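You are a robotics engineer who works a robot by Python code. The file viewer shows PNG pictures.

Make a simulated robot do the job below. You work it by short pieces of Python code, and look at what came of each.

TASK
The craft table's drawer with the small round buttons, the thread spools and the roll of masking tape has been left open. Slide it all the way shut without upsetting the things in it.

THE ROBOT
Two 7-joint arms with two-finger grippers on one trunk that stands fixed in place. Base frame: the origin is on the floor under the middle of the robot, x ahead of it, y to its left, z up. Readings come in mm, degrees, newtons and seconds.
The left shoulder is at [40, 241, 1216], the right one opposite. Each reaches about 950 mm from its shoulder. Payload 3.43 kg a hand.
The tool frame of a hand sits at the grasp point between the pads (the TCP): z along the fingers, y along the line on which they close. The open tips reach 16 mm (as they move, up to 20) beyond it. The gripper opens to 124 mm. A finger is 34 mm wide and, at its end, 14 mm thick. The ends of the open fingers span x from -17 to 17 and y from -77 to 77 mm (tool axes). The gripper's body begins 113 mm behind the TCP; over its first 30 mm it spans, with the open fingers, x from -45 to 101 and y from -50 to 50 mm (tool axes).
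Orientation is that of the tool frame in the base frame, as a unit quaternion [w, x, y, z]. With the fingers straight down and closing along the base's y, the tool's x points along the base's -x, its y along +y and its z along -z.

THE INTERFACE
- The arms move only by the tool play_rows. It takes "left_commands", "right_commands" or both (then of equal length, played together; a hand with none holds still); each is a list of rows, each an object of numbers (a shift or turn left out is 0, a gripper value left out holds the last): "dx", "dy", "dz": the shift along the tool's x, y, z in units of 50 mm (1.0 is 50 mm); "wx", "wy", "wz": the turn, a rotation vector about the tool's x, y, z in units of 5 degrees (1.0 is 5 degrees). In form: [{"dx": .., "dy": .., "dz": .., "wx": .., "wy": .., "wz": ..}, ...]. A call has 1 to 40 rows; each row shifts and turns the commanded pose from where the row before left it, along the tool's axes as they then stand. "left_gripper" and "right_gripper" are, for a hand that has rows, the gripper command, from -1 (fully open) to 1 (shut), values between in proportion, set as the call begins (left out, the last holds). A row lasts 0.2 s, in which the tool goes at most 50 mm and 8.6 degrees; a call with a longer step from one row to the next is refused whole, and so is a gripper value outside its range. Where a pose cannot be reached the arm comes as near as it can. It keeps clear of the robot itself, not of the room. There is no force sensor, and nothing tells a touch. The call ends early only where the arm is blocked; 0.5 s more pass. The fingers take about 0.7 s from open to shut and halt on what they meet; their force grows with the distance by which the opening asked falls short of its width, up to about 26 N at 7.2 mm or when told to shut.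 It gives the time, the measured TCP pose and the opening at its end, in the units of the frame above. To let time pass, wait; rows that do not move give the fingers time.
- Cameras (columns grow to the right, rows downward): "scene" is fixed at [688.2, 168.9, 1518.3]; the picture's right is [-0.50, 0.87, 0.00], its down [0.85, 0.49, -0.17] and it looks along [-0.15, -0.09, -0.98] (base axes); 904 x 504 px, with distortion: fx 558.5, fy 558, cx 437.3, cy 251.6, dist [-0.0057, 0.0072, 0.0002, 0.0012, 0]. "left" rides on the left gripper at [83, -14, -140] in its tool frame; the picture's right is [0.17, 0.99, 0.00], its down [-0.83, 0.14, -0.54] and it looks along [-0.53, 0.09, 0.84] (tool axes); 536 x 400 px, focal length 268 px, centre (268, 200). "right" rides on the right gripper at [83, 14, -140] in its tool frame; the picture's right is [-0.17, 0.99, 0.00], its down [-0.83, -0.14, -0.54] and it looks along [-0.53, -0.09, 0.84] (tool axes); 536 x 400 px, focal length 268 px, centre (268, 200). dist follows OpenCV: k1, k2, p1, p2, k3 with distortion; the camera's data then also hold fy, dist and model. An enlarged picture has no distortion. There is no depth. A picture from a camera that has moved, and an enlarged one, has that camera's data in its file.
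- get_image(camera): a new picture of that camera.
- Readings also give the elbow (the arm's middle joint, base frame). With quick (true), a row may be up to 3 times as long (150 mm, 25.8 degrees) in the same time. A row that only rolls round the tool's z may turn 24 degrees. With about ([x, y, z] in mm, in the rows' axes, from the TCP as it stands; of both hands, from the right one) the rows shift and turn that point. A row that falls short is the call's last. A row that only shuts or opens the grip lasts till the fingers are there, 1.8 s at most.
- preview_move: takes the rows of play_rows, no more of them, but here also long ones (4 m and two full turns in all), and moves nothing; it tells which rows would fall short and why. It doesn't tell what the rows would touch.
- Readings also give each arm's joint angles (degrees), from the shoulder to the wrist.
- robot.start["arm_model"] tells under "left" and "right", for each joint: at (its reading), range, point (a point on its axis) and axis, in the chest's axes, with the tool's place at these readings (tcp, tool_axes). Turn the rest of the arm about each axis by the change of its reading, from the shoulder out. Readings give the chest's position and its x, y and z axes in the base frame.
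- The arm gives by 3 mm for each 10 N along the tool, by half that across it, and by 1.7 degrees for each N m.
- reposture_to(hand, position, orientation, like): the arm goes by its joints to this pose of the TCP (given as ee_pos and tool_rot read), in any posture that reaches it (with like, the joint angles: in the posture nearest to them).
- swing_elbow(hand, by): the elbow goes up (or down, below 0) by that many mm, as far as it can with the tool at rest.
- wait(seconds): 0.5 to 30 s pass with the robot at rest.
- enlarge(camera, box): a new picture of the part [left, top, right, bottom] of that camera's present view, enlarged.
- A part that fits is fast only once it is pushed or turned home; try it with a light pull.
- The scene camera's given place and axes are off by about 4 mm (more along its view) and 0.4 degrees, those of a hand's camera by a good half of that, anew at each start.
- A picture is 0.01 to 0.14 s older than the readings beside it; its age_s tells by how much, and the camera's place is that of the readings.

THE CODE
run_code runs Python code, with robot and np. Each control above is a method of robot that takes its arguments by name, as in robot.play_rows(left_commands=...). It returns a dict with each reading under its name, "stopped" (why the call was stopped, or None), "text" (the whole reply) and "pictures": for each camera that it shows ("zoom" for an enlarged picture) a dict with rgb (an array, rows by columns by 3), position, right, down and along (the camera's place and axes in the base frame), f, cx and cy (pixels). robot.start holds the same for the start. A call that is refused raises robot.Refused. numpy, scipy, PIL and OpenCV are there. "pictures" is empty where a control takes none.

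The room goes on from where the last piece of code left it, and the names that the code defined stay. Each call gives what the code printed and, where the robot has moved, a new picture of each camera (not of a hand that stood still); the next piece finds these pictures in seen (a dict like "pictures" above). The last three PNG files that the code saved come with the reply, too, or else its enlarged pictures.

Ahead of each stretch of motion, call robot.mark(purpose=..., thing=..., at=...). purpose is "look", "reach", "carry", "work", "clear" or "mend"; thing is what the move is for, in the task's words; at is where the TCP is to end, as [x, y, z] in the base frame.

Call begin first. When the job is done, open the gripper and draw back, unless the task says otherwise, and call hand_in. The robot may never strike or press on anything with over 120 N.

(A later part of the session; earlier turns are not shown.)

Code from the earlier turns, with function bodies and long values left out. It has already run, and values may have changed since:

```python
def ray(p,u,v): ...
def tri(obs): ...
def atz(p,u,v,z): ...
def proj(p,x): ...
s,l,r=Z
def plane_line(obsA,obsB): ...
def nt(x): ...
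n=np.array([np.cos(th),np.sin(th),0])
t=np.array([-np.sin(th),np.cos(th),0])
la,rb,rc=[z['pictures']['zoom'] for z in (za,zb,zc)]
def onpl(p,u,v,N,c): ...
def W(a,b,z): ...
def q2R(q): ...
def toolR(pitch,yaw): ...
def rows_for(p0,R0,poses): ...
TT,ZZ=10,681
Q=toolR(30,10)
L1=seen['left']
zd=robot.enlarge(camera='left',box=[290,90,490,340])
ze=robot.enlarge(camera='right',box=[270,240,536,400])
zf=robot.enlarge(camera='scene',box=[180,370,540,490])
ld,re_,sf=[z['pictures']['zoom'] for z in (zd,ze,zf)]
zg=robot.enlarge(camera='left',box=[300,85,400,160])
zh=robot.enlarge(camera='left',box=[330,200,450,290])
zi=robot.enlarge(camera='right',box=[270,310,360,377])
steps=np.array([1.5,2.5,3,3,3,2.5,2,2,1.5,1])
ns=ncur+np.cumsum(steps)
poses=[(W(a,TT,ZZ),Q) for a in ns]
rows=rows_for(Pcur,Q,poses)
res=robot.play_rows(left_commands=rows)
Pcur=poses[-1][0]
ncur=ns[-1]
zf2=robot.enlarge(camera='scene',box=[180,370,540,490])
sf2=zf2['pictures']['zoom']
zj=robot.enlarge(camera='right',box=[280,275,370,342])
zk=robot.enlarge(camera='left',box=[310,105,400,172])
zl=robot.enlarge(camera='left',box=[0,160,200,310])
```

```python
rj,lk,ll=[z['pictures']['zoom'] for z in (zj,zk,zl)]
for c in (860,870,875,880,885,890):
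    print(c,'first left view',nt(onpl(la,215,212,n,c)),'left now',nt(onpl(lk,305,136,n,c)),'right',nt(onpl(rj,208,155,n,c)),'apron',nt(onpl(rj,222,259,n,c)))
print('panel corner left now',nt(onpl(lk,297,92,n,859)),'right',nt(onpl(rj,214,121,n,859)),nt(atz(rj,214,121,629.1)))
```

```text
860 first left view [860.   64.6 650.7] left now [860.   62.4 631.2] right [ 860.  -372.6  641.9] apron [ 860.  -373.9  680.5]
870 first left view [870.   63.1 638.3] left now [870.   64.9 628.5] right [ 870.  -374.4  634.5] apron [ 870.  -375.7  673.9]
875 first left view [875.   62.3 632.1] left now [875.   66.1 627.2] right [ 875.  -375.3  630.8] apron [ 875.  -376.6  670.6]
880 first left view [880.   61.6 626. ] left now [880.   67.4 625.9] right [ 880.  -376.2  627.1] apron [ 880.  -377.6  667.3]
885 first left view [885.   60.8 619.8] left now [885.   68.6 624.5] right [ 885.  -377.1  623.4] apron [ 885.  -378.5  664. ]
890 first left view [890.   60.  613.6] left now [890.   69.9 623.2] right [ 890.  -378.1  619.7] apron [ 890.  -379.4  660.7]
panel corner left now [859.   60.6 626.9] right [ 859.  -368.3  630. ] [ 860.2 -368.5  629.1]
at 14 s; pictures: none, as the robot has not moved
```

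```python
way=[(839,681),(822,681),(799,682),(773,687),(748,696),(727,706),(713,715),(706,720)]
poses=[(W(a,TT,z),Q) for a,z in way]
rows=rows_for(Pcur,Q,poses)
robot.mark(purpose='clear',thing='the drawer',at=poses[-1][0].round(0).tolist())
res=robot.play_rows(left_commands=rows,left_gripper=-1)
print(res['text']);print(res['stopped'],nt(np.array(res['left_ee_pos'])))
Pcur=poses[-1][0]
zf3=robot.enlarge(camera='scene',box=[180,370,540,490])
zj3=robot.enlarge(camera='right',box=[280,275,370,342])
print('handle bar',nt(atz(zf3['pictures']['zoom'],425,255,675)))
a=zf2['pictures']['zoom']['rgb'].astype(float).mean(2);b=zf3['pictures']['zoom']['rgb'].astype(float).mean(2)
import cv2
print('handle shift px',cv2.phaseCorrelate(a[220:300,300:530].copy(),b[220:300,300:530].copy()))
```

```text
time: 15.8
left_ee_pos: [669.4, 229.7, 722.2]
left_tool_rot: [0.496, -0.077, 0.864, 0.043]
left_width: 124.1
left_joint angles: [37.8, 33.3, -73.0, 83.9, 1.3, -65.9, 110.0]
left_elbow: [243.7, 419.0, 965.9]
right_ee_pos: [544.8, -157.1, 849.9]
right_tool_rot: [0.0, -0.049, 0.999, 0.0]
right_width: 123.9
right_joint angles: [76.2, 34.7, -89.5, 93.3, 109.2, -100.3, 84.5]
right_elbow: [350.5, -423.2, 1139.8]
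left joints allow a turn about the tool's z of: [330.0, -140.0]
chest position: [-0.4, 0.2, 1216.2]
chest axes: [[1.0, 0.0, 0.0], [0.0, 1.0, 0.0], [0.0, 0.0, 1.0]]
None [707.6  10.4 722.2]
handle bar [ 821.7 -161.3  675. ]
handle shift px ((0.01973854625579463, -0.02208840876348006), 0.9984795437820327)
at 16 s; pictures: scene, left, 042_zoom.png, 043_zoom.png
```

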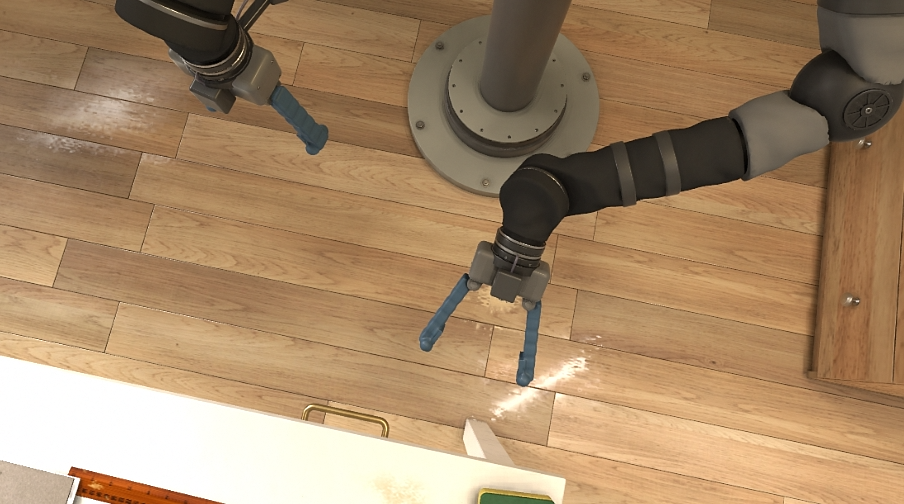

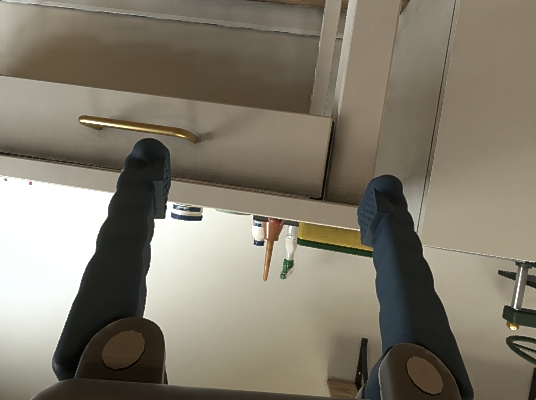

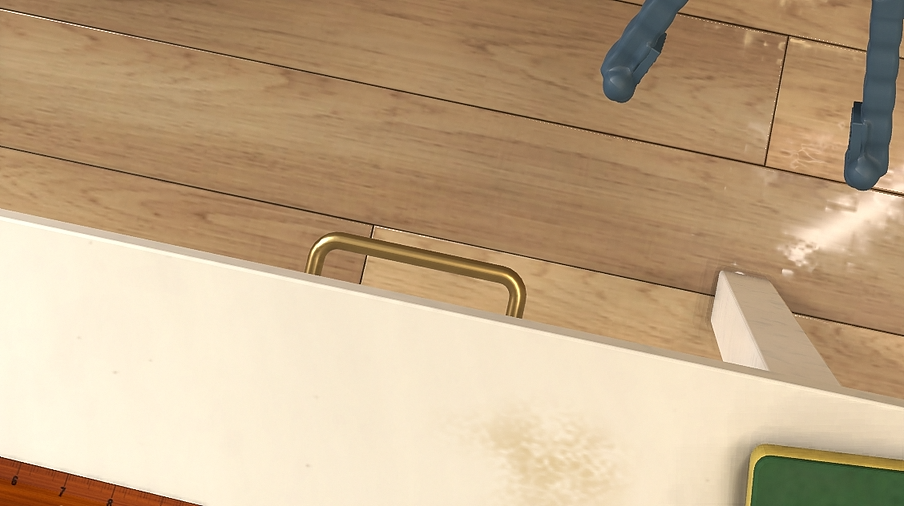

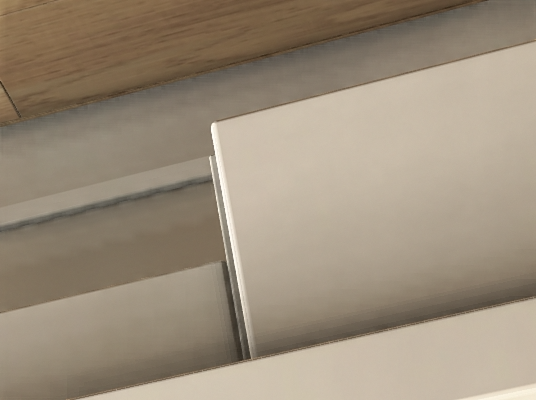

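Request:
hand_in()

```text
Handed in.
```

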